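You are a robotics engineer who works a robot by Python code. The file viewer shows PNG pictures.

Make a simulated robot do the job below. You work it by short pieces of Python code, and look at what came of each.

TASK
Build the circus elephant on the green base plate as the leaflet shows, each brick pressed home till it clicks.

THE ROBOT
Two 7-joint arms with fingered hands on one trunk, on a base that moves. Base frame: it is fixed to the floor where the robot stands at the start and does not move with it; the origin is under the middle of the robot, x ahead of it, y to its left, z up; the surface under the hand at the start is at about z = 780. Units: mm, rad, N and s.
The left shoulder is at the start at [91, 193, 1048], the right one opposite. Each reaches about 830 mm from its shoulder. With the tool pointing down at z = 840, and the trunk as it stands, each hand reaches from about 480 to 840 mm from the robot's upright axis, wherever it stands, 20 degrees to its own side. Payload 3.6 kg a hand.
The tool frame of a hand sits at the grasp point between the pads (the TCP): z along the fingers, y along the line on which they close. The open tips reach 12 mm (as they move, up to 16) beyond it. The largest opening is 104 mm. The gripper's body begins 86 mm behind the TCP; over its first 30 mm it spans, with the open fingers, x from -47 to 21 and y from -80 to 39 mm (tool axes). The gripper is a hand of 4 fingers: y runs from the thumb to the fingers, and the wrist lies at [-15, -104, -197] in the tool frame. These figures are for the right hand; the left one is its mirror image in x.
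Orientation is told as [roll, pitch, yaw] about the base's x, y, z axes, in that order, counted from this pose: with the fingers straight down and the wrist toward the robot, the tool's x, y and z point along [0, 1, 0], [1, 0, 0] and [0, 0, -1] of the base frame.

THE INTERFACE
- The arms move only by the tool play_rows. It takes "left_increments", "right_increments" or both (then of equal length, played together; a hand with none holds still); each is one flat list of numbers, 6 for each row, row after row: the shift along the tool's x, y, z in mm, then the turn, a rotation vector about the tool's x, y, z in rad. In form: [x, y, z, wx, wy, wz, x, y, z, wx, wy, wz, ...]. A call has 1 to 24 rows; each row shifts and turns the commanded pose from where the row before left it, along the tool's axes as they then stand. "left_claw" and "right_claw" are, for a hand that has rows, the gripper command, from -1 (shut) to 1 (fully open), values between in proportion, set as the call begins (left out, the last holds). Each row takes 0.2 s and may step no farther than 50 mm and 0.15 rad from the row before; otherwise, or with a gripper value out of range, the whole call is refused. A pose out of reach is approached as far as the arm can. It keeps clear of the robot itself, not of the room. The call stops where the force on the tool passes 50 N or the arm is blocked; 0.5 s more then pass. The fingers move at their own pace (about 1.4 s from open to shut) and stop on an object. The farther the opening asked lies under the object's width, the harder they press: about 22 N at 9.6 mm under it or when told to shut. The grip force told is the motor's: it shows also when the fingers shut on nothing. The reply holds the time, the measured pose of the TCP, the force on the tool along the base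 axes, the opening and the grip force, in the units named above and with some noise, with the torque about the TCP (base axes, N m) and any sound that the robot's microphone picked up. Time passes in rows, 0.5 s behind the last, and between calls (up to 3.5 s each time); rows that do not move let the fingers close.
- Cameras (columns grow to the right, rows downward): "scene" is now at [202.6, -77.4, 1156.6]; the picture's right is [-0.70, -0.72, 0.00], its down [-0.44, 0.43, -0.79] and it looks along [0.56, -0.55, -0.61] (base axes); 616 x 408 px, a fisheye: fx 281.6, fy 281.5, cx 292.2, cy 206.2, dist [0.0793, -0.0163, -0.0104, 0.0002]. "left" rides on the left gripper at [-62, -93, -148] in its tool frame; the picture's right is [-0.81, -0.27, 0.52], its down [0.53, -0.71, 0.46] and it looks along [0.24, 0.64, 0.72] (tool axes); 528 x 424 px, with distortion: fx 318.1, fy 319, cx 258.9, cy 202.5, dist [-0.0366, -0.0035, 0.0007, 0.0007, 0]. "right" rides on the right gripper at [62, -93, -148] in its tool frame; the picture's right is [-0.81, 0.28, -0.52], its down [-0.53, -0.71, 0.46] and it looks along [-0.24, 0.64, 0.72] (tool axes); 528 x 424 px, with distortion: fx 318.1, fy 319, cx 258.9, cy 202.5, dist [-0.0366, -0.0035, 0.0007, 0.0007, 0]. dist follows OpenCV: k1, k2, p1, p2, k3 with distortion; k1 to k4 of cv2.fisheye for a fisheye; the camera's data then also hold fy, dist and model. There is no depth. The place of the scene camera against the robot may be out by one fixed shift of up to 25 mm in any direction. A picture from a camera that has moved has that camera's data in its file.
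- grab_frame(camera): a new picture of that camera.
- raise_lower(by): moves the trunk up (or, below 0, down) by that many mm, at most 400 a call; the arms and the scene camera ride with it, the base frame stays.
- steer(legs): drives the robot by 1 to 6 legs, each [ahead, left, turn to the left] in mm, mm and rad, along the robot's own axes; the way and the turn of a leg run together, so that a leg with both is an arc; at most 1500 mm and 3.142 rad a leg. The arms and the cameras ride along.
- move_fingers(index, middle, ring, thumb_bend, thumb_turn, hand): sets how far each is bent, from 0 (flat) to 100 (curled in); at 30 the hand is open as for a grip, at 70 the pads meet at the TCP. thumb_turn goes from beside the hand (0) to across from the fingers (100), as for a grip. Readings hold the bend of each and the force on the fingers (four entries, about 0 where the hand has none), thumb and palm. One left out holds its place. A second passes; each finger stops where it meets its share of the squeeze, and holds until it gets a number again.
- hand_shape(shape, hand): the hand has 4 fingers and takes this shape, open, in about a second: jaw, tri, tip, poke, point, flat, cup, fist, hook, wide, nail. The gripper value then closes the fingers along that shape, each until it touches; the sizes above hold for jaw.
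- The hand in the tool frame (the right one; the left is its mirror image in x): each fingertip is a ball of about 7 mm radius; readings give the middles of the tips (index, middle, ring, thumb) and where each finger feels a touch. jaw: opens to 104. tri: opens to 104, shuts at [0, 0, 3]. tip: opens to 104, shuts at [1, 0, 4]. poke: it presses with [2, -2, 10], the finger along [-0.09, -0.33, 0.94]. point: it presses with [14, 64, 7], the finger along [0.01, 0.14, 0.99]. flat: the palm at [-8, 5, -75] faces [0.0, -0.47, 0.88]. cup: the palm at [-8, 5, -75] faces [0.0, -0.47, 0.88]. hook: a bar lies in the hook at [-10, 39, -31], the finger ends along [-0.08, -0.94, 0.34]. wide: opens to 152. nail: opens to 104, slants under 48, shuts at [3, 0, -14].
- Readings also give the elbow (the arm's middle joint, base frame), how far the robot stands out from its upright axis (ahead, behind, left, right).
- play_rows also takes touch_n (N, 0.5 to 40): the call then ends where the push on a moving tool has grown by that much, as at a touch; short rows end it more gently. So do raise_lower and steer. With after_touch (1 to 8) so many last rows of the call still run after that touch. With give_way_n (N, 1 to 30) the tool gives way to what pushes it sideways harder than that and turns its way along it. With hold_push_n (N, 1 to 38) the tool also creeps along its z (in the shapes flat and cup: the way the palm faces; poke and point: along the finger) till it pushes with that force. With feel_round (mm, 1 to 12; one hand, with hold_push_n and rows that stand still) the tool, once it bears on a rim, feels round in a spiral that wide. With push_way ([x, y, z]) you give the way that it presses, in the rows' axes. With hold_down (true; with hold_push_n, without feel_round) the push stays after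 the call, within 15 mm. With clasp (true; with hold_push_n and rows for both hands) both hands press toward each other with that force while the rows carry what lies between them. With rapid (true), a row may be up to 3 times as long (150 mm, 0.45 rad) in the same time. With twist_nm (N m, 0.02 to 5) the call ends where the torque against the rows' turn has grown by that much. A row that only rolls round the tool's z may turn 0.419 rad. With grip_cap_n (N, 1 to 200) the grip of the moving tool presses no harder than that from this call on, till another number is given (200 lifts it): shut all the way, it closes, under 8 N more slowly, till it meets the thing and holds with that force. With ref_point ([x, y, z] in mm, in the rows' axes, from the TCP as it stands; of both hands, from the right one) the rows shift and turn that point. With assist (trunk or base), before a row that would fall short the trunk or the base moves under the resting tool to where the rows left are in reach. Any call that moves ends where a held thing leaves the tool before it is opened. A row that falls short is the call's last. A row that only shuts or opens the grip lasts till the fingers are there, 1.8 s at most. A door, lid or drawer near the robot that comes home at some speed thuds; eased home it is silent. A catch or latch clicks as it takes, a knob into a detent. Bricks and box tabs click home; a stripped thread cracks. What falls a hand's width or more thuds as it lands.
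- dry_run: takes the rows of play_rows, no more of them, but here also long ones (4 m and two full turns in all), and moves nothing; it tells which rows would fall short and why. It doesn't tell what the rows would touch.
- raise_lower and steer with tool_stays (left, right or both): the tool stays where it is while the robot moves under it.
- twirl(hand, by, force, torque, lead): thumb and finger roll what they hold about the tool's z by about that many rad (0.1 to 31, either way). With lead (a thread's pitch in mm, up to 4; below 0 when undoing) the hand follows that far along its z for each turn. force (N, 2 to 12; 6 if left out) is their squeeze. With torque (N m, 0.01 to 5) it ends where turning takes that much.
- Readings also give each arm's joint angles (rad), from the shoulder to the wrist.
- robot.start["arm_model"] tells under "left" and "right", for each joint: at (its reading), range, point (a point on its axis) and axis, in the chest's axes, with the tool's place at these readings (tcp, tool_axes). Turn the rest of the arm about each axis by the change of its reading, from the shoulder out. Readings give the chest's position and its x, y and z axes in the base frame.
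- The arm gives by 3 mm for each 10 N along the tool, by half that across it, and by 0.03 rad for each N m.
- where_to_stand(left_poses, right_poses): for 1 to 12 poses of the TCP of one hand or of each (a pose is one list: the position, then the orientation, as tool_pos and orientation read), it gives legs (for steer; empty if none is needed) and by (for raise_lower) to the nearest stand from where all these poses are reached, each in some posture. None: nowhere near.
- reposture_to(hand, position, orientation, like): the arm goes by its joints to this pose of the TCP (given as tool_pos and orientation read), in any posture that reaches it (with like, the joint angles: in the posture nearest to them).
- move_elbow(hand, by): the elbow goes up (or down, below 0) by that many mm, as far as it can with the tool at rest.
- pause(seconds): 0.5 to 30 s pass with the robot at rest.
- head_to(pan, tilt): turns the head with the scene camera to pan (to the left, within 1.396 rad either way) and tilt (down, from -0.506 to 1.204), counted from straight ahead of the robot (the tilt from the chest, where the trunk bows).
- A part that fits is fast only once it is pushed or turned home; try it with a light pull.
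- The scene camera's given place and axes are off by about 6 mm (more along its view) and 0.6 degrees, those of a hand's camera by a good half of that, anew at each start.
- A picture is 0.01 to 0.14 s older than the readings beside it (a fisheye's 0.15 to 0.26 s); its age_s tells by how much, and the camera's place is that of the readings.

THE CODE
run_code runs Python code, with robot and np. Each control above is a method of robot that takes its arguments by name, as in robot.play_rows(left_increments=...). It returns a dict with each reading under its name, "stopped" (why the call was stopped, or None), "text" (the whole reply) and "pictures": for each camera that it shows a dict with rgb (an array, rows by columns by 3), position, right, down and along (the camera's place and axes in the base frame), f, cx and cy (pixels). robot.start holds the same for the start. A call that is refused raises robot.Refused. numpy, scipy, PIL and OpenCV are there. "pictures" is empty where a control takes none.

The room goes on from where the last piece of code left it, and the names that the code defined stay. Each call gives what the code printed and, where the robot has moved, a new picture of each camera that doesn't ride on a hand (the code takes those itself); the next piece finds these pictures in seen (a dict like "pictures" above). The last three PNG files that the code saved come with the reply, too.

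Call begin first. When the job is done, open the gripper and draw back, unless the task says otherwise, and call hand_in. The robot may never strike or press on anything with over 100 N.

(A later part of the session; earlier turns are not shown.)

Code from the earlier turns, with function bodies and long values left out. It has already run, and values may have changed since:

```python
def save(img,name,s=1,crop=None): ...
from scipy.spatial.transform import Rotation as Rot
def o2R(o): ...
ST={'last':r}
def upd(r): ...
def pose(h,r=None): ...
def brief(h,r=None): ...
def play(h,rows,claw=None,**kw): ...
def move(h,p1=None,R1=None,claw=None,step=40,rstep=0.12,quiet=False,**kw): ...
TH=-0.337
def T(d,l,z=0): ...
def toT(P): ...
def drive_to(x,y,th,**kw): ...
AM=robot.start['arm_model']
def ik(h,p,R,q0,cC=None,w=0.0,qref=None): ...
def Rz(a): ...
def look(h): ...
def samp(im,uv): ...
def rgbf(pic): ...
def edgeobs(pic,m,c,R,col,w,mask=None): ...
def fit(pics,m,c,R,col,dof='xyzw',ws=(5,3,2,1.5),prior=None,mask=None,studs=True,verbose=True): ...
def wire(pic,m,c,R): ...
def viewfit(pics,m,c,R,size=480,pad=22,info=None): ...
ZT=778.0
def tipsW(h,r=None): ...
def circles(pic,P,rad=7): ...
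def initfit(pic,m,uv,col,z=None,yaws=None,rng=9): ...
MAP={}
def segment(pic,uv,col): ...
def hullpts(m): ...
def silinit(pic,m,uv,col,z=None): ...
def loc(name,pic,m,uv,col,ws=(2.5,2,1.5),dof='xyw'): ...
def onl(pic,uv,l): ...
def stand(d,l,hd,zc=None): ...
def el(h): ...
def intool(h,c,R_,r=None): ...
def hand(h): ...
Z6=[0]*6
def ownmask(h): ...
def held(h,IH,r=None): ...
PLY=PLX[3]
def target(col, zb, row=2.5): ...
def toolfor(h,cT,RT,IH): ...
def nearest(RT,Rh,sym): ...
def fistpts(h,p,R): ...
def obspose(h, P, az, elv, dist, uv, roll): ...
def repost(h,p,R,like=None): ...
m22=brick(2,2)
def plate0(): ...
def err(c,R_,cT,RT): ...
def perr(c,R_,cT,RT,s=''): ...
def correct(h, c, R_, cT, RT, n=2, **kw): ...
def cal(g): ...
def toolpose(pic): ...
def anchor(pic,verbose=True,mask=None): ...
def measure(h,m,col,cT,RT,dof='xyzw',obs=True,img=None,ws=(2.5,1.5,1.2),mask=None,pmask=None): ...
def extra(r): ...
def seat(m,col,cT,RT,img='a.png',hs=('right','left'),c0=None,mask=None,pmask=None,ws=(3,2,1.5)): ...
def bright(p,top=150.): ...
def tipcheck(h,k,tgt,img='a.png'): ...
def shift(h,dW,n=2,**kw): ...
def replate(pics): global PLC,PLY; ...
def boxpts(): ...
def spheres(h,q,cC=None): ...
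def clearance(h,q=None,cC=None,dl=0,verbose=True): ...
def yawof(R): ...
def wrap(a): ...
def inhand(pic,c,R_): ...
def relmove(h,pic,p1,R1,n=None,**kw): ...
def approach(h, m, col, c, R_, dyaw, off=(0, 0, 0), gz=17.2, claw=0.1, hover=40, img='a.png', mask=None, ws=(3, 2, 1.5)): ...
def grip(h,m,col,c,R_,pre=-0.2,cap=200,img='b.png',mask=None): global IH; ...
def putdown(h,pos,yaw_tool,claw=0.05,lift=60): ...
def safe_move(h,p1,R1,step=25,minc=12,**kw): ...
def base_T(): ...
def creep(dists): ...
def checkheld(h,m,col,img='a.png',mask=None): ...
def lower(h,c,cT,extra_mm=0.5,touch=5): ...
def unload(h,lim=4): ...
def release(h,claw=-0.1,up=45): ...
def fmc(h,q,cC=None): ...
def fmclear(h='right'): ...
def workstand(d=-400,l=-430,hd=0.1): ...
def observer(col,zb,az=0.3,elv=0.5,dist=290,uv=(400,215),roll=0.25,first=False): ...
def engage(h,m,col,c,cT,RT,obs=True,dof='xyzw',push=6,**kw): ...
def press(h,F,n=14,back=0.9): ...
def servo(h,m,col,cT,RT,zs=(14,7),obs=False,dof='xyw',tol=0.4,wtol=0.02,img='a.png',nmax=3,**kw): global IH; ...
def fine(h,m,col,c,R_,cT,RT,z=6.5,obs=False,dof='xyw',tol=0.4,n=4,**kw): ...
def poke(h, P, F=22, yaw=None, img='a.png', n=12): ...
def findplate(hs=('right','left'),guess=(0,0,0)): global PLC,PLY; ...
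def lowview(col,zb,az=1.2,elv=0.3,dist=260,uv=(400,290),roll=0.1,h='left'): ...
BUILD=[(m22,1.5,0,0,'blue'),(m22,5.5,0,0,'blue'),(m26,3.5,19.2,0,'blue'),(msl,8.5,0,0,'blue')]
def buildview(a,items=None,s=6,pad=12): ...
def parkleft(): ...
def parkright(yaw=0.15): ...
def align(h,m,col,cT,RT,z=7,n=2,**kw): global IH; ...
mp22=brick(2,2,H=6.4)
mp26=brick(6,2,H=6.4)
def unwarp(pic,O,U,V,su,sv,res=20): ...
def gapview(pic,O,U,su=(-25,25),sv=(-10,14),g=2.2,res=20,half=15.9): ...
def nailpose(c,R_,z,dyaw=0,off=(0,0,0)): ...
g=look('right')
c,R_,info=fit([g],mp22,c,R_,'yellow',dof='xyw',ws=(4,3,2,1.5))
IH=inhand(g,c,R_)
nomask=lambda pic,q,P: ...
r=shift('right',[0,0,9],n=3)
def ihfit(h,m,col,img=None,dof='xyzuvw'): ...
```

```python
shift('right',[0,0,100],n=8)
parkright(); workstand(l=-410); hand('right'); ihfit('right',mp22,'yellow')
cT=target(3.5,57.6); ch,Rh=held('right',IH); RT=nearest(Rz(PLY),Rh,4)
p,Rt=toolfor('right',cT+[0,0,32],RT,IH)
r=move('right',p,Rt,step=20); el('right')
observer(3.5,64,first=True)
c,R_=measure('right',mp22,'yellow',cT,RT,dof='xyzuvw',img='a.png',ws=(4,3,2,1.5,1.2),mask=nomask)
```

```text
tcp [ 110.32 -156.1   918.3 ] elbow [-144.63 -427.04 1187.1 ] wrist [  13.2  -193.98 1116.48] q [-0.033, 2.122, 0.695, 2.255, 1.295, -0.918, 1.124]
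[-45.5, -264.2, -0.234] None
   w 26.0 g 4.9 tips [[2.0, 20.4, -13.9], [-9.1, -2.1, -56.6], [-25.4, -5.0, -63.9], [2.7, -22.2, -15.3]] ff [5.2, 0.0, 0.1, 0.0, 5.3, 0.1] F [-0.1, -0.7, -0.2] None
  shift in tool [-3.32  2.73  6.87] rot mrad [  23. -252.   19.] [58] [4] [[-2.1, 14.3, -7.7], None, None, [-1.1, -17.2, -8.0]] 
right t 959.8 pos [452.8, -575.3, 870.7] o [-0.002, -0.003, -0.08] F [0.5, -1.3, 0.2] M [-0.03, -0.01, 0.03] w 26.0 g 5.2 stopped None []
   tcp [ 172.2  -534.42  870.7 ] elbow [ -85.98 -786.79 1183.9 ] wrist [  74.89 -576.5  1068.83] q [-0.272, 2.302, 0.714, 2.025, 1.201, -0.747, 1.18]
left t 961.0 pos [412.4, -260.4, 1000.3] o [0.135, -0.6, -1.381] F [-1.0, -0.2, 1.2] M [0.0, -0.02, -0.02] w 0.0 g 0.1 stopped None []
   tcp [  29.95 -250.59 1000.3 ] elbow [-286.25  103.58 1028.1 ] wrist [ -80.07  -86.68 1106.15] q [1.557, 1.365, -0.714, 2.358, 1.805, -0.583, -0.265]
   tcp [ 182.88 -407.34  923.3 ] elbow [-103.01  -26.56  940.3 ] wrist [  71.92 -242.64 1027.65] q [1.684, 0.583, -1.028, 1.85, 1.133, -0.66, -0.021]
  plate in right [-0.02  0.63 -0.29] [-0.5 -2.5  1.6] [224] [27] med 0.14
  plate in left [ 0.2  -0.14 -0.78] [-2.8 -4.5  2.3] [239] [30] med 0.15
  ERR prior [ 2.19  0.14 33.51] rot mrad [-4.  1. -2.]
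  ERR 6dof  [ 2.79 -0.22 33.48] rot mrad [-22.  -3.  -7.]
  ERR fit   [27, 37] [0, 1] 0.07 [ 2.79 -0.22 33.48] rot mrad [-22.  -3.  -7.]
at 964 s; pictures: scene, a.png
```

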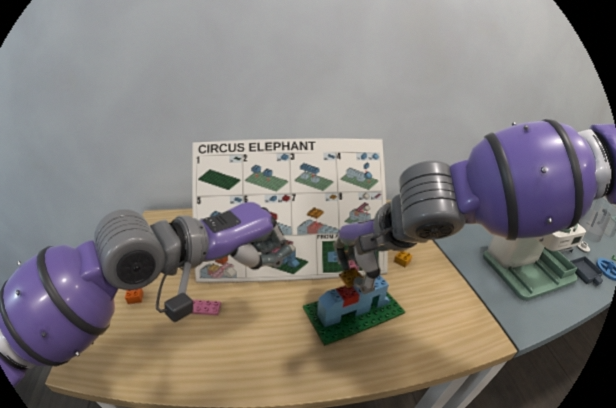

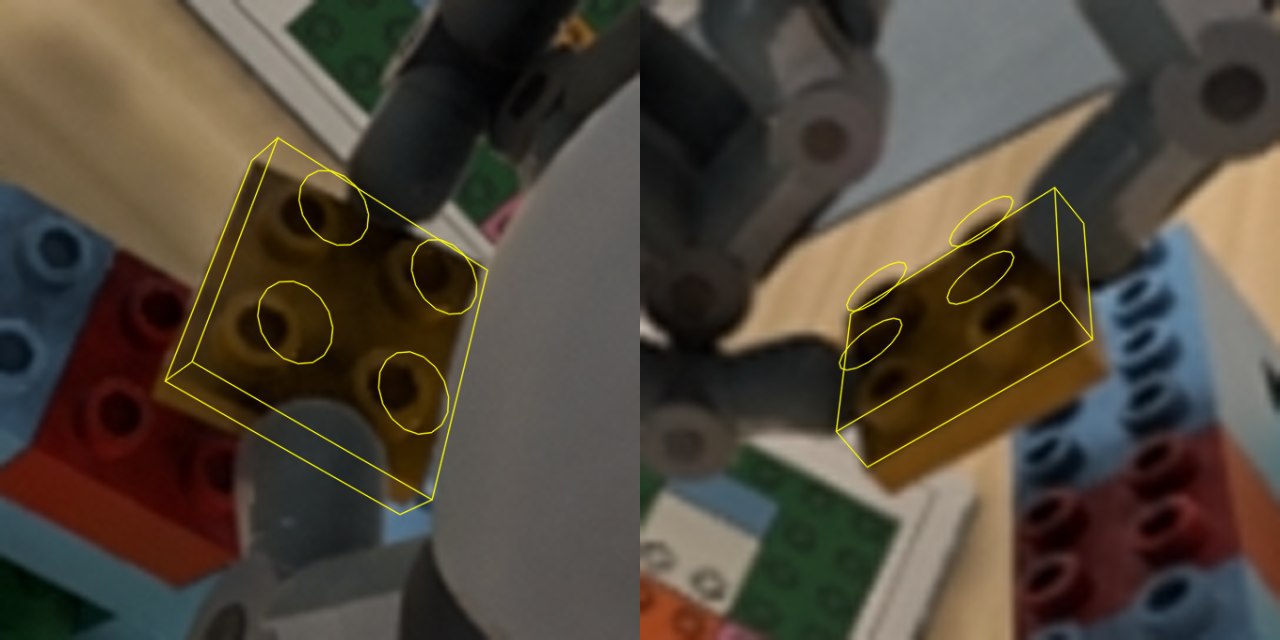

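```python
pics=ST['pics']; p_,Rt=toolpose(pics[0]); best=[]
for a in [-0.2,-0.3,-0.4]:
  for dz in [1,3]:
    piv=np.array([1.5,-1.4,-10.0]); D=Rot.from_rotvec([0,a,0]).as_matrix()
    ch=p_+Rt@(piv+D@(IH[0]-piv)+[0,0,dz]); Rh=Rt@D@IH[1]
    c6,R6,info=fit(pics,mp22,ch,Rh,'yellow',dof='xyzuvw',ws=(4,3,2,1.5,1.2),verbose=False); perr(c6,R6,cT,RT,'%s %s %.2f'%(info['ne'],info['ns'],info['med']))
    best.append((sum(info['ne'])+6*sum(info['ns']),c6,R6))
_,c,R_=max(best,key=lambda b:b[0]); print(inhand(pics[0],c,R_)[0]); hand('right'); print(ST['last'].get('right_touch'))
save(viewfit([bright(p) for p in pics],mp22,c,R_,size=640,pad=28),'a.png')
```

```text
ERR [47, 61] [4, 0] 0.15 [ 3.7  -0.41 31.34] rot mrad [ -46. -259.  -47.]
  ERR [37, 62] [4, 1] 0.13 [ 3.63 -0.37 31.27] rot mrad [ -43. -253.  -43.]
  ERR [42, 66] [4, 1] 0.17 [ 3.67 -0.37 31.29] rot mrad [ -45. -257.  -46.]
  ERR [38, 58] [4, 1] 0.16 [ 3.64 -0.1  30.86] rot mrad [ -33. -232.  -39.]
  ERR [40, 59] [4, 1] 0.14 [ 3.61 -0.32 31.18] rot mrad [ -44. -249.  -42.]
  ERR [40, 54] [4, 1] 0.16 [ 3.45 -0.03 30.69] rot mrad [ -33. -218.  -29.]
[ 0.59 -1.91 -2.88]
   w 26.0 g 5.0 tips [[2.0, 20.4, -13.9], [-9.1, -2.1, -56.6], [-25.4, -5.0, -63.9], [1.2, -21.7, -14.4]] ff [4.8, 0.0, 0.0, 0.1, 4.8, 0.0] F [-0.1, 0.5, 0.3] None
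[[-3.1, 14.5, -8.4], None, None, [-0.7, -17.0, -7.8]]
at 964 s; pictures: a.png
```

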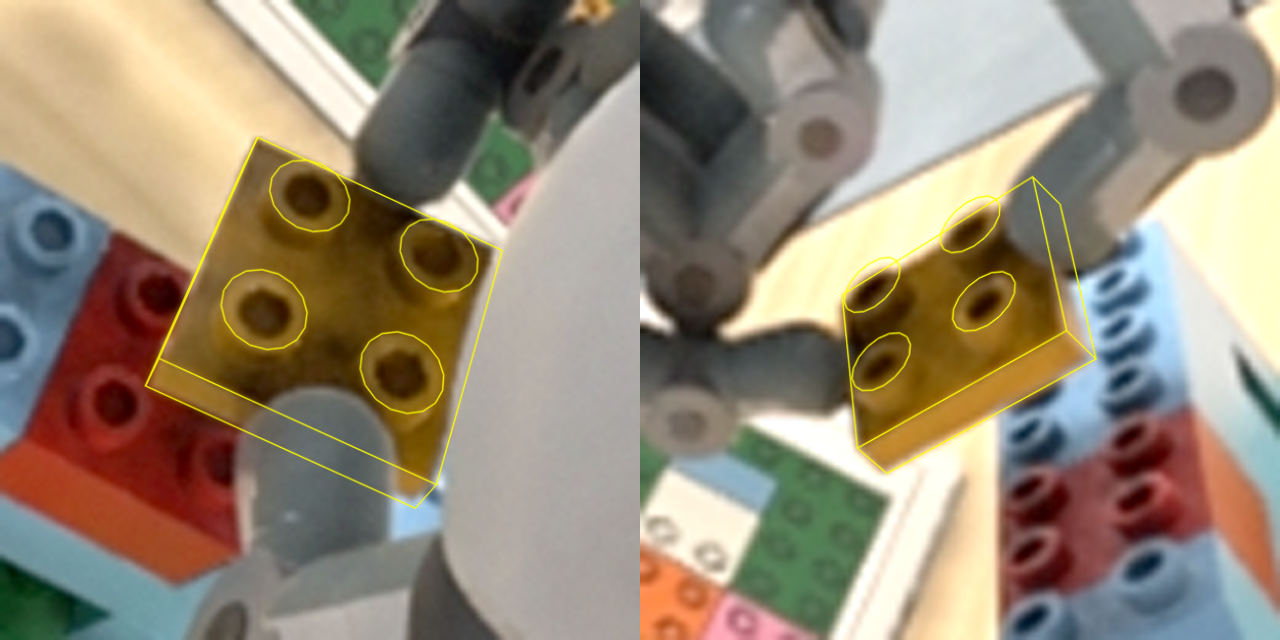

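```python
IH=inhand(pics[0],c,R_)
r=correct('right',c,R_,cT+[0,0,8],RT,n=5); brief('right'); print(r.get('right_touch'))
c,R_=measure('right',mp22,'yellow',cT,RT,dof='xyzuvw',img=None,ws=(4,3,2,1.5,1.2),mask=nomask)
save(viewfit([bright(p) for p in ST['pics']],mp22,c,R_,size=640,pad=28),'a.png')
```

```text
right t 965.2 pos [455.2, -570.2, 845.2] o [0.25, -0.051, -0.041] F [-0.2, 1.3, 0.3] M [-0.01, 0.02, 0.0] w 26.0 g 5.0 stopped None []
[[-2.2, 14.8, -8.0], None, None, [-1.3, -17.2, -8.8]]
  plate in right [ 0.71  0.88 -0.48] [-0.2 -5.4  0.6] [198] [22] med 0.11
  plate in left [ 0.19  0.03 -1.1 ] [-1.3 -4.   1.3] [231] [30] med 0.13
  ERR prior [-0.21 -0.23  6.95] rot mrad [-3. -6. -1.]
  ERR 6dof  [-0.28  0.07  6.33] rot mrad [14.  7. 15.]
  ERR fit   [42, 37] [4, 2] 0.15 [-0.28  0.07  6.33] rot mrad [14.  7. 15.]
at 966 s; pictures: scene, a.png
```

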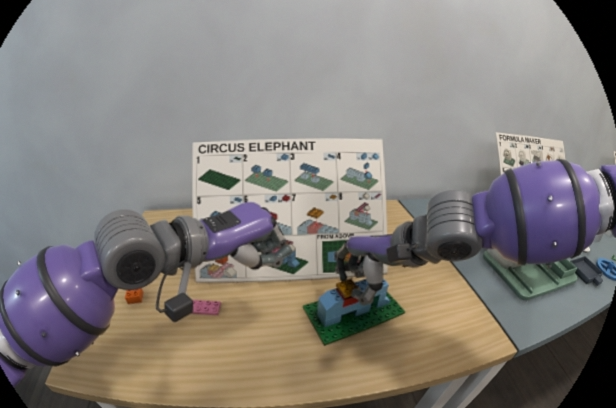

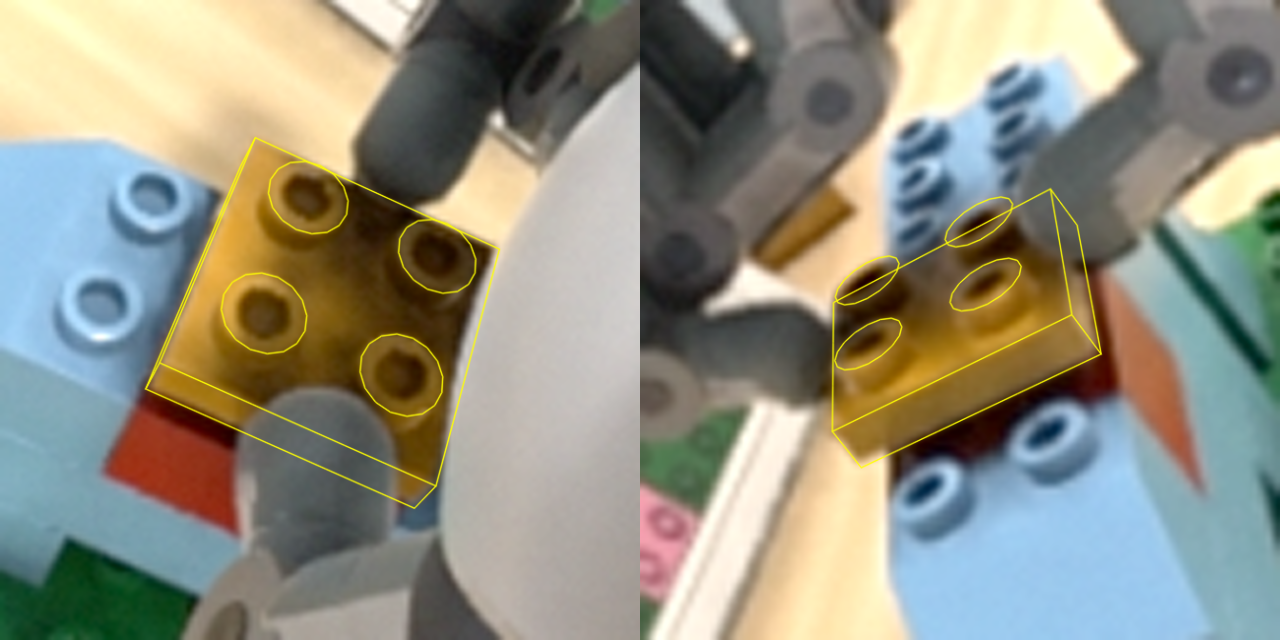

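```python
IH=inhand(ST['pics'][0],c,R_)
def pdown(h,F,n=6,rows=None,**kw):
    p_,Rt=pose(h); return play(h,rows or [Z6]*n,hold_push_n=F,push_way=[float(x) for x in Rt.T@np.array([0,0,-1.])],**kw)
d=cT-c; shift('right',[d[0],d[1],-0.3],n=1)
r=shift('right',[0,0,-5],n=8,touch_n=2.5); brief('right')
r=pdown('right',3.5); brief('right'); print(extra(r),r.get('right_touch'))
c,R_=measure('right',mp22,'yellow',cT,RT,dof='xyzuvw',img=None,ws=(3,2,1.5,1.2),mask=nomask)
save(viewfit([bright(p) for p in ST['pics']],mp22,c,R_,size=640,pad=28),'a.png')
```

```text
right t 968.2 pos [453.6, -571.5, 842.4] o [0.25, -0.051, -0.041] F [-0.4, -0.1, 0.5] M [-0.03, 0.01, -0.02] w 26.3 g 5.2 stopped stopped in row 8 (right hand): the force on the tool changed by as much as was asked; the commanded pose now lies on the row's line, as far along as the tool got []
right t 969.6 pos [453.7, -571.4, 842.2] o [0.253, -0.053, -0.043] F [-0.3, -0.3, 3.4] M [-0.01, 0.01, 0.0] w 25.9 g 4.5 stopped None []
{'stopped': None, 'stops so far': 2} [[-1.4, 14.8, -8.3], None, None, [-1.2, -16.4, -8.0]]
  plate in right [-0.17  0.33 -0.59] [ 1.7 -9.7  5.6] [210] [21] med 0.12
  plate in left [ 0.18 -0.7  -0.95] [-2.3 -4.7  8.1] [260] [30] med 0.15
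  ERR prior [-0.2   0.12  3.41] rot mrad [11.  8.  7.]
  ERR 6dof  [-0.36  0.17  3.74] rot mrad [11. 19. -1.]
  ERR fit   [35, 35] [4, 3] 0.18 [-0.36  0.17  3.74] rot mrad [11. 19. -1.]
at 970 s; pictures: scene, a.png
```

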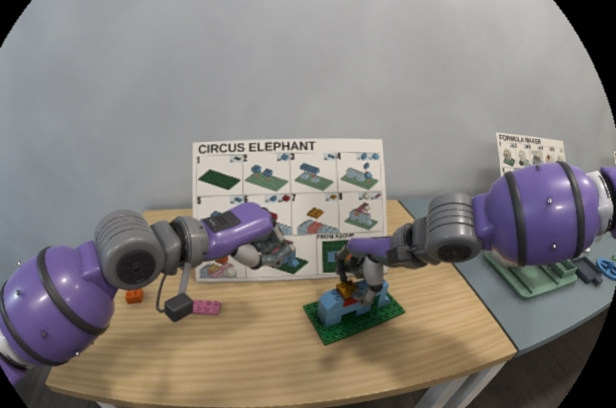

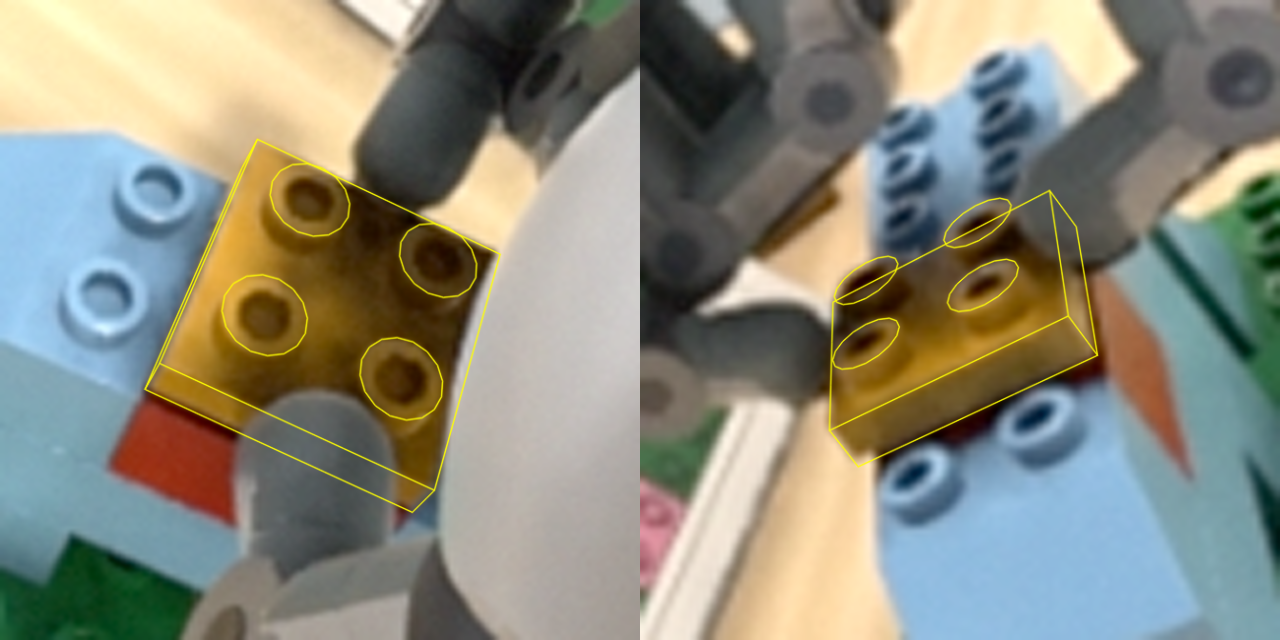

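```python
r=pdown('right',9,n=8,grip_cap_n=10,claw=-1); brief('right'); print(extra(r),r.get('right_touch')); hand('right')
c,R_=measure('right',mp22,'yellow',cT,RT,dof='xyzuvw',img=None,ws=(3,2,1.5,1.2),mask=nomask)
save(viewfit([bright(p) for p in ST['pics']],mp22,c,R_,size=640,pad=28),'a.png')
```

```text
right t 972.0 pos [453.6, -570.6, 840.5] o [0.254, -0.054, -0.042] F [-2.2, -0.1, 8.2] M [0.0, -0.01, -0.02] w 26.5 g 9.8 stopped None []
{'stopped': None, 'stops so far': 2} [[-1.4, 14.7, -9.5], None, None, [-1.2, -16.0, -8.0]]
   w 26.5 g 9.8 tips [[2.0, 20.4, -13.9], [-8.4, -1.7, -57.7], [-25.3, -4.1, -65.2], [1.6, -22.2, -15.8]] ff [12.0, 0.0, 0.1, 0.0, 12.8, 0.0] F [-2.2, -0.1, 8.2] None
  plate in right [ 0.32  0.98 -0.29] [ 1.3 -7.4  7.5] [213] [21] med 0.11
  plate in left [ 1.52 -1.92 -2.34] [-8.3  7.2  3.9] [278] [18] med 0.16
  ERR prior [-0.32 -0.08  1.08] rot mrad [16.  8.  7.]
  ERR 6dof  [0.59 0.25 1.43] rot mrad [52. 73.  5.]
  ERR fit   [34, 36] [1, 0] 0.11 [0.59 0.25 1.43] rot mrad [52. 73.  5.]
at 972 s; pictures: scene, a.png
```

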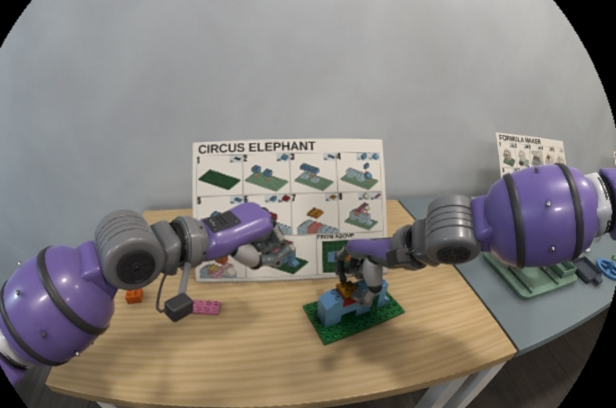

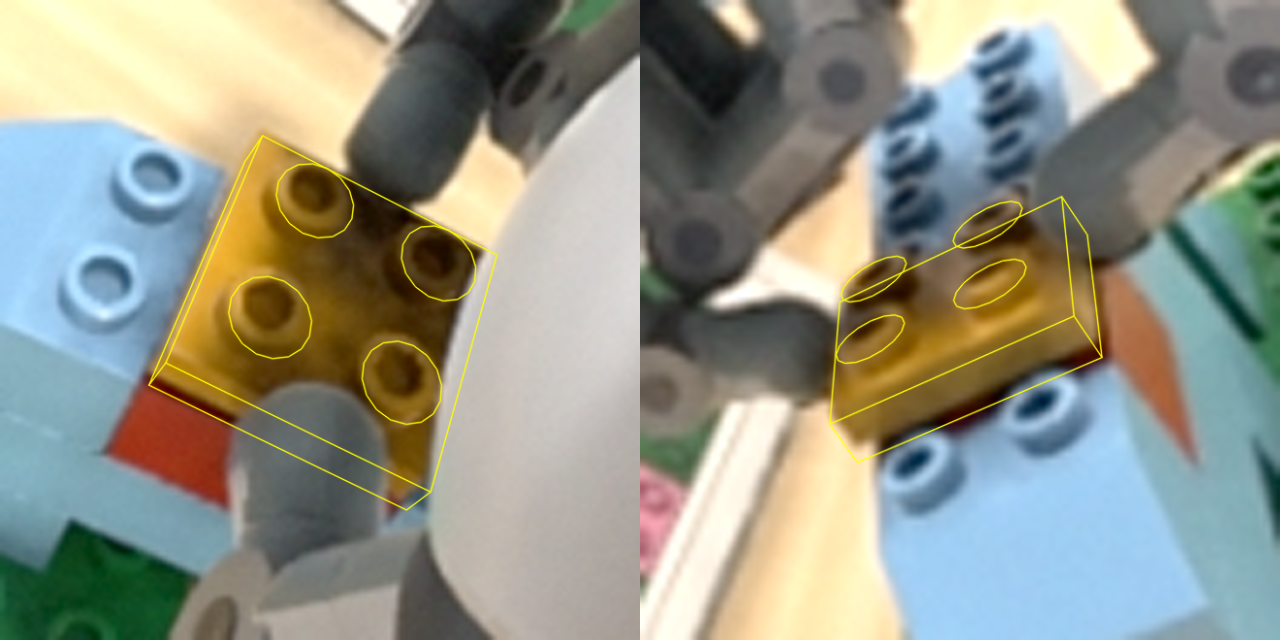

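```python
release('right',claw=-0.12,up=40)
move('right',pose('right')[0]+[0,0,5],o2R([0,0,PLY+np.pi/2]),quiet=True)
c,R_=seat(mp22,'yellow',cT,RT,c0=cT+[0,0,2.8],img=None); replate(ST['pics'])
save(viewfit([bright(p) for p in ST['pics']],mp22,c,R_,size=640,pad=28),'a.png')
```

```text
unload [-0.3, -1.1, 6.8] None
    unload [-0.6, -1.5, 4.5] None
    unload [0.5, -1.3, 2.9] None
   w 44.9 g 0.1 tips [[0.8, 29.9, -13.8], [-9.0, -2.2, -46.9], [-25.2, -6.7, -55.9], [0.9, -30.4, -15.5]] ff [0.0, 0.0, 0.1, 0.0, 0.1, 0.1] F [-0.5, -0.5, 0.9] None
{'stopped': None, 'stops so far': 2}
  plate in right [ 0.1   1.31 -0.34] [-0.4 -0.9  8.4] [254] [25] med 0.14
  plate in left [ 0.84  0.23 -0.94] [-2.6 -5.1  9.1] [238] [31] med 0.14
  ERR seat [76, 42] [3, 2] 0.16 [-0.06  0.38  1.89] rot mrad [ -5. 113.   2.]
plate now [ 450.37 -595.11  788.72] [ 176.46 -553.92  788.72] -1.6343 moved [10.17 15.41  0.  ]
at 979 s; pictures: scene, a.png
```

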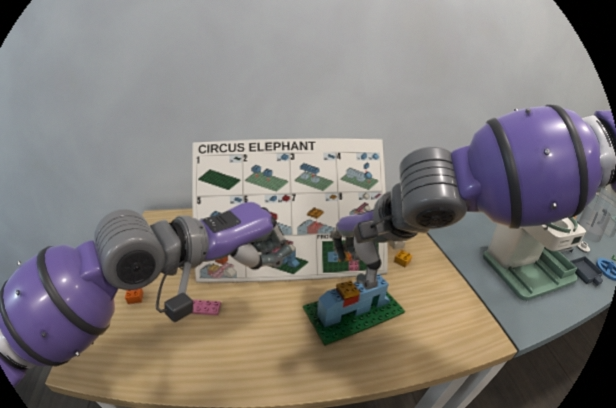

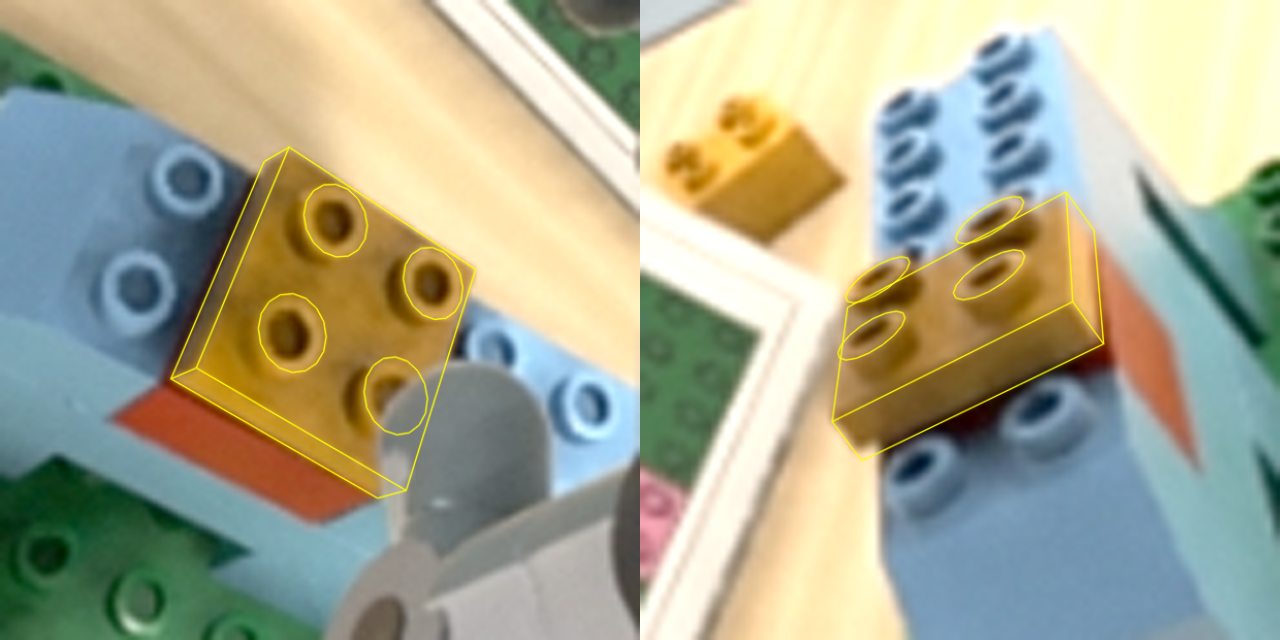

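```python
play('right',[Z6],grip_cap_n=200)
cT=target(3.5,57.6); RT=nearest(Rz(PLY),R_,4); X=Rz(PLY)[:,0]; Y=Rz(PLY)[:,1]
r=poke('right',cT+[0,0,8.4]+0.5*X,F=22,n=12)
```

```text
tip-P [-0.1  -0.91 17.56] [1.9, 1.4, 3.0]
  tip-P [ 0.29 -0.09 17.6 ] [1.9, 1.4, 3.0]
right t 986.4 pos [452.1, -575.3, 863.7] o [-0.006, 0.005, -0.06] F [-0.8, 0.1, 0.6] M [0.01, 0.04, -0.01] w 0.1 g 0.1 stopped stopped in row 8 (right hand): the force on the tool changed by as much as was asked; the commanded pose now lies on the row's line, as far along as the tool got []
  tip-P at touch [ 0.03 -2.57 10.5 ] [[3.0, 6.1, 10.8], None, None, None]
right t 990.0 pos [454.6, -573.6, 860.5] o [0.0, -0.012, -0.059] F [-2.0, -3.9, 23.6] M [0.07, -0.03, 0.03] w 0.1 g 0.1 stopped None [('heard', 'click')]
{'stopped': None, 'heard': 'click', 'stops so far': 2} [1.02, -2.56, 19.04] [[4.8, 1.3, 10.0], None, None, None] [3.3, -0.5, 1.4]
at 990 s; pictures: scene, a.png
```

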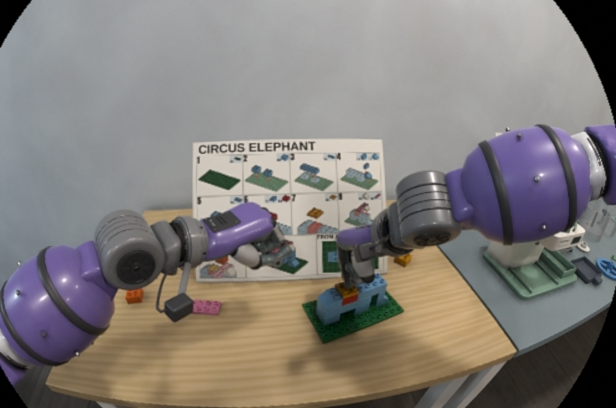

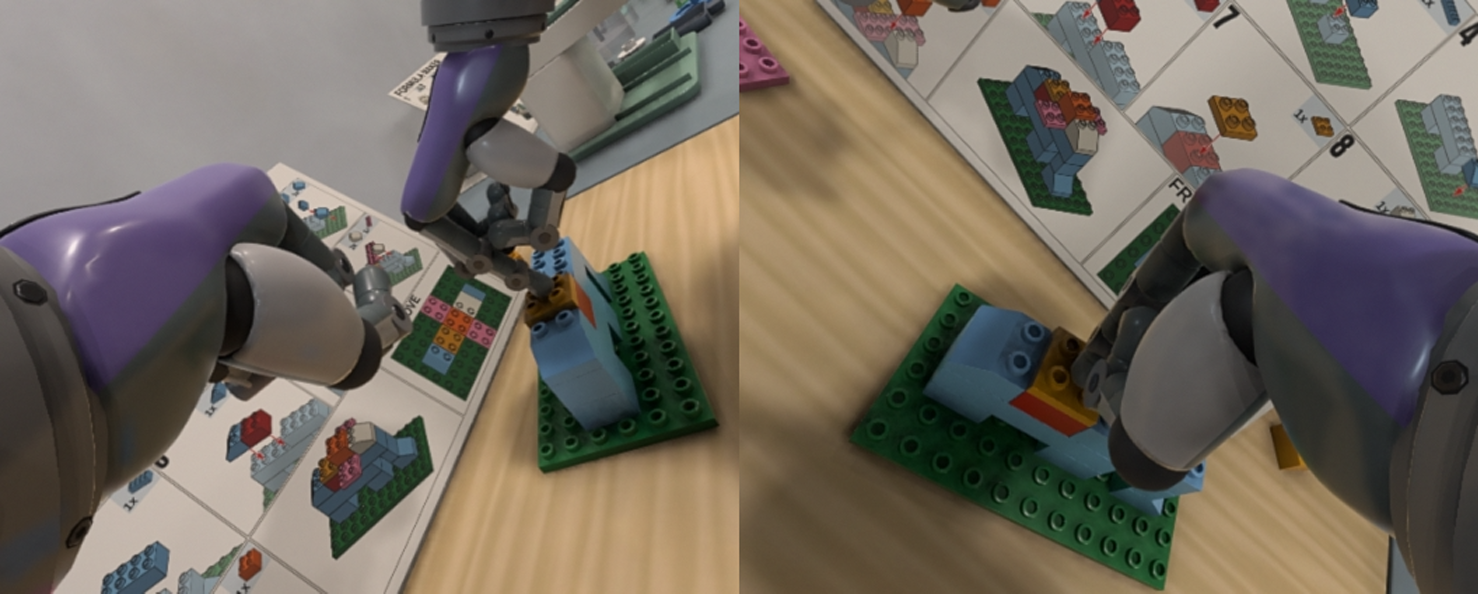

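```python
unload('right'); shift('right',[0,0,45],n=5)
upd(robot.hand_shape(shape='tri',hand='right'))
c,R_=seat(mp22,'yellow',cT,RT,c0=cT+[0,0,0.5],img=None); replate(ST['pics'])
save(viewfit([bright(p) for p in ST['pics']],mp22,cT,RT,size=640,pad=28),'a.png')
BUILD.append((mp22,3.5,57.6,0,'yellow'))
```

```text
unload [-0.2, -0.7, 15.0] None
    unload [3.1, -0.6, 7.7] None
    unload [0.0, 0.8, -0.1] None
  plate in right [-3.78 -0.34 -0.24] [ 1.1  1.5 -0.2] [228] [24] med 0.12
  plate in left [-4.04 -0.23 -0.35] [-2.2 -4.7 -1.8] [217] [31] med 0.12
  ERR seat [74, 46] [4, 2] 0.19 [-0.28 -0.36  1.09] rot mrad [-33. -32. -19.]
plate now [ 446.44 -595.38  788.72] [ 172.84 -555.48  788.72] -1.6353 moved [ 6.24 15.13  0.  ]
at 999 s; pictures: scene, a.png
```

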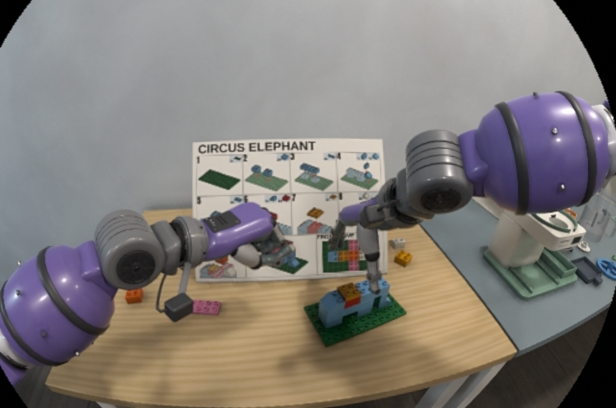

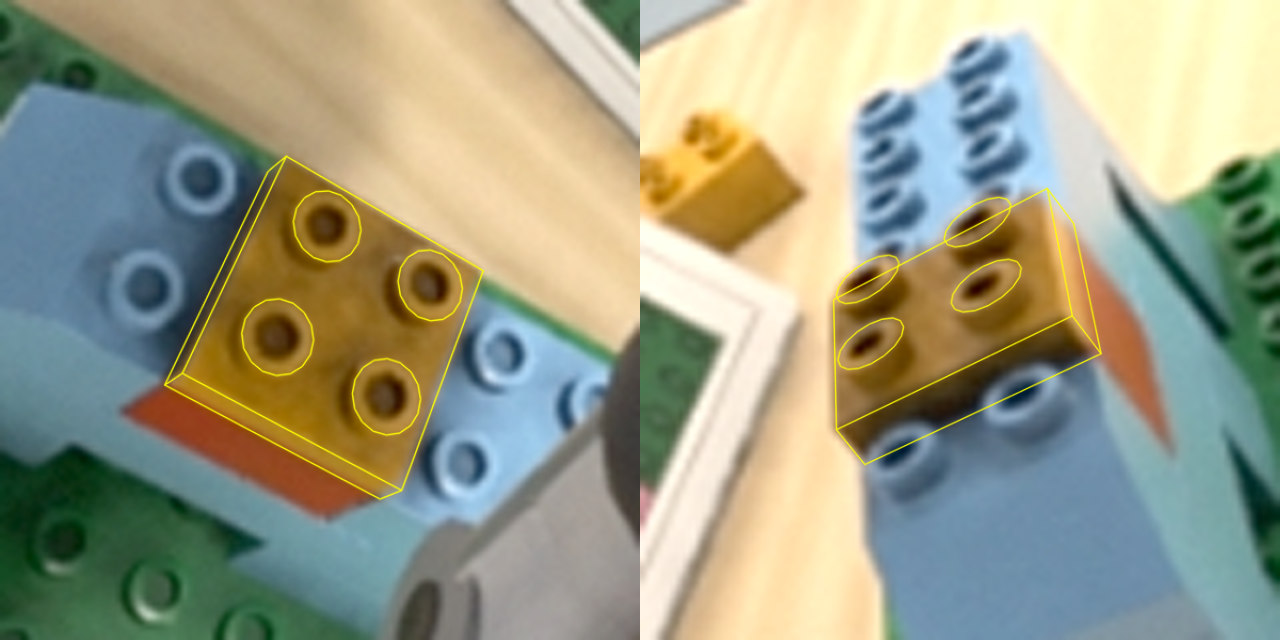

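```python
print(np.array(AM['right']['range']).round(2).tolist())
rg=np.array(AM['right']['range'])
def reach(P,yw,d,l,hd,q0=None,verbose=False):
    cC=stand(d,l,TH+hd); Rw=o2R([0,0,TH+yw]); best=None
    for q in ([q0] if q0 is not None else [])+[[-0.443,1.93,0.845,1.751,2.211,-0.834,-0.89],[-0.27,2.3,0.71,2.0,1.2,-0.75,1.18],[-0.6,2.3,0.7,1.5,2.3,-0.6,-1.0]]:
        q,e=ik('right',P,Rw,np.array(q),cC,w=0.5,qref=rg.mean(1))
        if e<1.5:
            mg=np.minimum(q-rg[:,0],rg[:,1]-q).min(); cl=clearance('right',q,cC,verbose=False)
            if best is None or mg>best[0]: best=(round(mg,2),round(cl[0]),round(cl[1]),q.round(2).tolist())
    return best
for d,l,hd in [(-400,0,0.1),(-400,0,0.4),(-380,-100,0.3),(-380,-100,0.6),(-380,-250,0.3),(-380,-250,0.6),(-380,-380,0.6),(-380,-380,0.9)]:
    print(d,l,hd,'end',reach(T(236,-110,ZT+30),1.77,d,l,hd))
for d,l,hd in [(-400,0,0.1),(-400,0,-0.15),(-400,80,-0.15),(-400,120,0.1)]:
    print(d,l,hd,'pinch',reach(T(212,-249,ZT-5),-0.1,d,l,hd),'put',reach(T(236,-110,ZT+20),0.2,d,l,hd))
```

```text
[[-1.15, 2.97], [-0.4, 2.57], [-2.57, 2.57], [0.03, 2.51], [-2.86, 2.86], [-2.01, 2.01], [-3.0, 3.0]]
-400 0 0.1 end None
-400 0 0.4 end (np.float64(0.37), 83, 323, [-0.71, 2.07, 0.98, 1.24, 2.49, -1.15, -1.52])
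-380 -100 0.3 end (np.float64(0.22), 83, 323, [-0.85, 2.35, 1.19, 1.29, 2.37, -1.03, -1.27])
-380 -100 0.6 end (np.float64(0.45), 83, 323, [-0.45, 1.89, 0.73, 1.53, 2.41, -0.95, -1.3])
-380 -250 0.3 end None
-380 -250 0.6 end (np.float64(0.35), 83, 323, [-0.77, 2.22, 1.09, 1.4, 2.32, -0.85, -1.03])
-380 -380 0.6 end None
-380 -380 0.9 end (np.float64(0.45), 83, 323, [-0.7, 2.1, 0.99, 1.37, 2.29, -0.77, -0.89])
-400 0 0.1 pinch (np.float64(0.33), 31, 368, [-0.44, 2.24, 0.54, 1.82, 0.93, -0.66, 1.5]) put (np.float64(0.03), 102, 342, [-0.5, 2.54, 0.66, 1.72, 1.12, -0.58, 1.34])
-400 0 -0.15 pinch (np.float64(0.03), 31, 368, [-0.71, 2.54, 0.89, 1.6, 1.06, -0.71, 1.31]) put None
-400 80 -0.15 pinch (np.float64(0.06), 31, 368, [-0.57, 2.5, 0.62, 1.52, 1.24, -0.46, 1.15]) put (np.float64(0.03), 102, 342, [-1.02, 2.54, 1.46, 1.48, 1.13, -0.89, 0.7])
-400 120 0.1 pinch (np.float64(0.51), 31, 368, [-0.32, 2.06, 0.36, 1.64, 1.19, -0.46, 1.03]) put (np.float64(0.26), 102, 342, [-0.39, 2.31, 0.49, 1.69, 1.29, -0.41, 0.96])
at 999 s; pictures: none, as the robot has not moved
```

```python
parkleft(); parkright()
P=T(-390,100); drive_to(P[0],P[1],TH+0.15); upd(robot.head_to(pan=-0.3,tilt=0.7))
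r=move('right',T(215,-150,ZT+90),o2R([0,0,TH+0.2]),claw=0.0); el('right'); clearance('right')
g=look('right'); save(g['rgb'],'a.png',2)
co,yo=MAP['orange']
co,Ro,info=fit([g],m22,co,Rz(yo),'orange',dof='xyw',ws=(8,5,3,2,1.5),mask=ownmask('right')); print(toT(co),wrap(yawof(Ro)-TH))
save(viewfit([g],m22,co,Ro,size=500,pad=20),'b.png')
```

```text
tcp [  10.76 -170.43 1001.  ] elbow [-371.49  104.02 1090.2 ] wrist [-123.63  -38.97 1124.78] q [1.538, 1.705, -0.702, 2.391, 1.946, -0.525, -0.264]
   tcp [ 108.54 -553.86  921.1 ] elbow [-144.77 -824.65 1198.6 ] wrist [   8.95 -594.13 1117.06] q [0.024, 2.15, 0.627, 2.265, 1.302, -0.867, 1.145]
[131.8, 212.1, -0.183] None
right t 1014.2 pos [620.0, -228.3, 867.0] o [0.008, 0.002, -0.132] F [-0.3, -0.3, 1.0] M [0.01, 0.01, -0.03] w 51.2 g 0.0 stopped None []
   tcp [ 215.25 -151.66  867.  ] elbow [-120.34 -329.74 1150.8 ] wrist [ 117.48 -189.83 1063.96] q [-0.093, 2.002, 0.485, 1.854, 1.421, -0.681, 0.681]
   leaflet [(104, 'mid'), (106, 'knuckle'), (107, 'ring')] wall [(362, 'knuckle'), (374, 'mid'), (378, 'idx')]
fit [ 653.74 -195.51  778.  ] rpy [0.0, 0.0, 2.991] [101] [4] med 0.15 sd [0.09 0.07 0.14]
[ 236.25 -109.55  778.  ] -2.9555777044094764
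at 1015 s; pictures: scene, a.png, b.png
```

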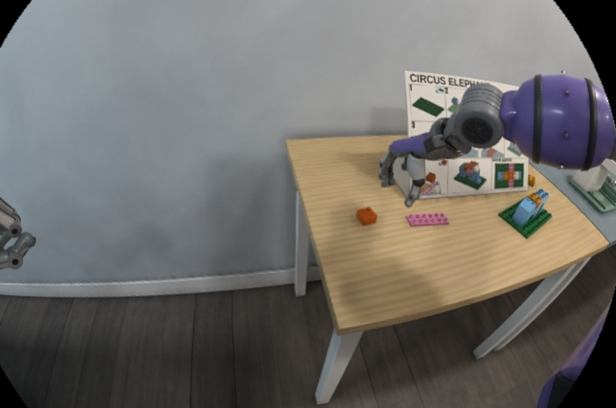

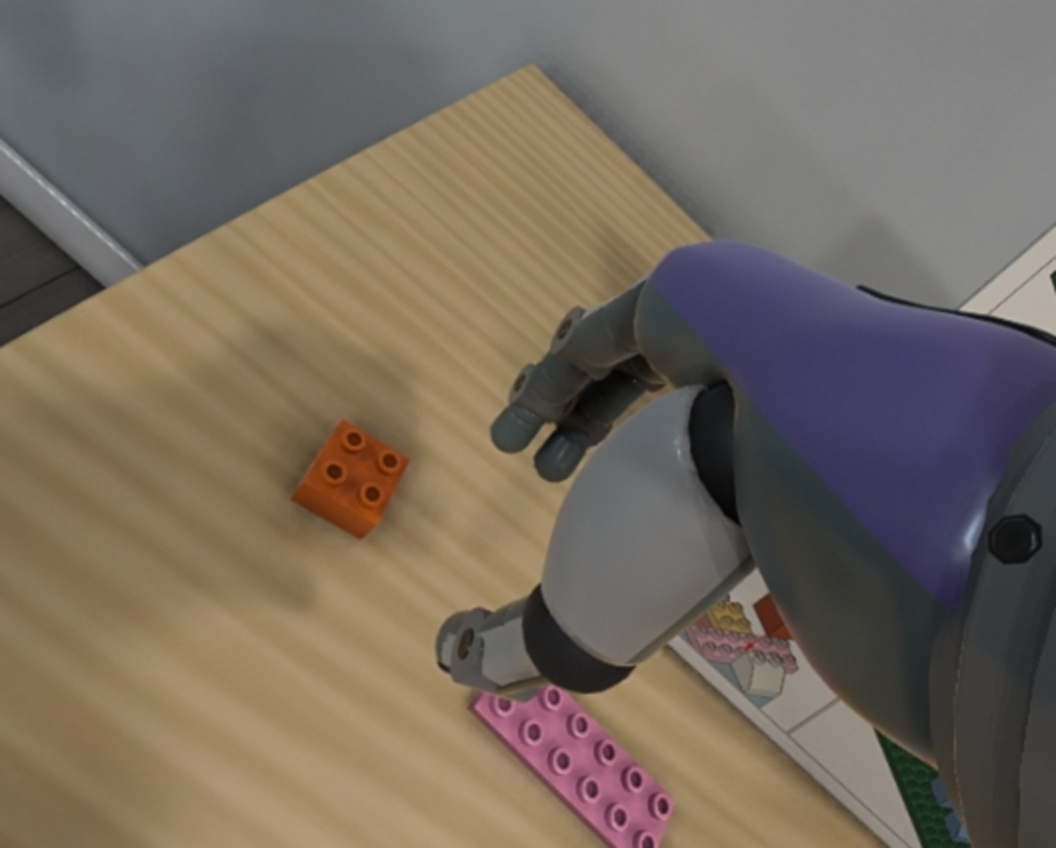

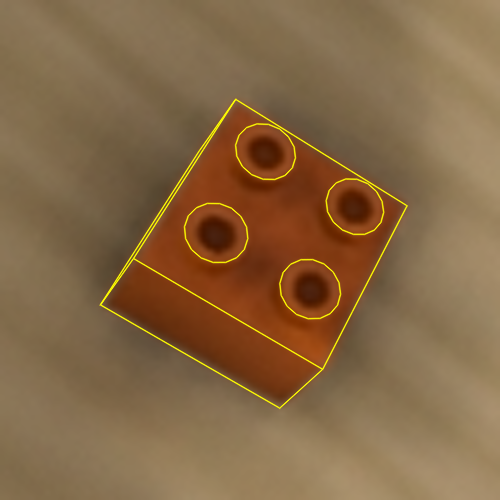

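```python
upd(robot.hand_shape(shape='nail',hand='right')); play('right',[Z6]*5,claw=-0.15)
yo=wrap(yawof(Ro)-np.pi); Ro=Rz(yo)
move('right',co+[0,0,35],o2R([0,0,yo]),quiet=True,step=20); el('right')
g=look('right'); co,Ro,info=fit([g],m22,co,Ro,'orange',dof='xyw',ws=(4,3,2,1.5)); ims=[viewfit([g],m22,co,Ro,size=500,pad=20)]
c,y=MAP['pink']; R_=Rz(y)
move('right',c+[0,0,45],o2R([0,0,y-np.pi/2]),quiet=True,step=25); el('right'); clearance('right')
g=look('right'); c,R_,info=fit([g],mp26,c,R_,'pink',dof='xyw',ws=(8,5,3,2,1.5))
ims.append(viewfit([g],mp26,c,R_,size=500,pad=20)); save(np.hstack(ims),'b.png'); save(g['rgb'],'a.png',2)
```

```text
tcp [ 237.04 -110.11  811.4 ] elbow [ -66.41 -290.39 1150.2 ] wrist [ 138.29 -142.77 1010.59] q [-0.337, 2.183, 0.545, 1.798, 1.197, -0.564, 1.019]
fit [ 653.76 -195.64  778.  ] rpy [0.0, 0.0, -0.14] [89] [4] med 0.17 sd [0.07 0.11 0.13]
   tcp [ 210.29 -246.96  824.  ] elbow [-148.27 -356.16 1114.8 ] wrist [ 105.61 -253.89 1019.68] q [-0.072, 1.84, 0.382, 1.791, 1.196, -0.726, 0.892]
   leaflet [(52, 'idx'), (53, 'mid'), (63, 'knuckle')] wall [(369, 'knuckle'), (379, 'idx'), (381, 'mid')]
fit [ 582.89 -318.72  778.  ] rpy [0.0, 0.0, 1.131] [137] [10] med 0.12 sd [0.04 0.06 0.03]
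at 1022 s; pictures: scene, b.png, a.png
```

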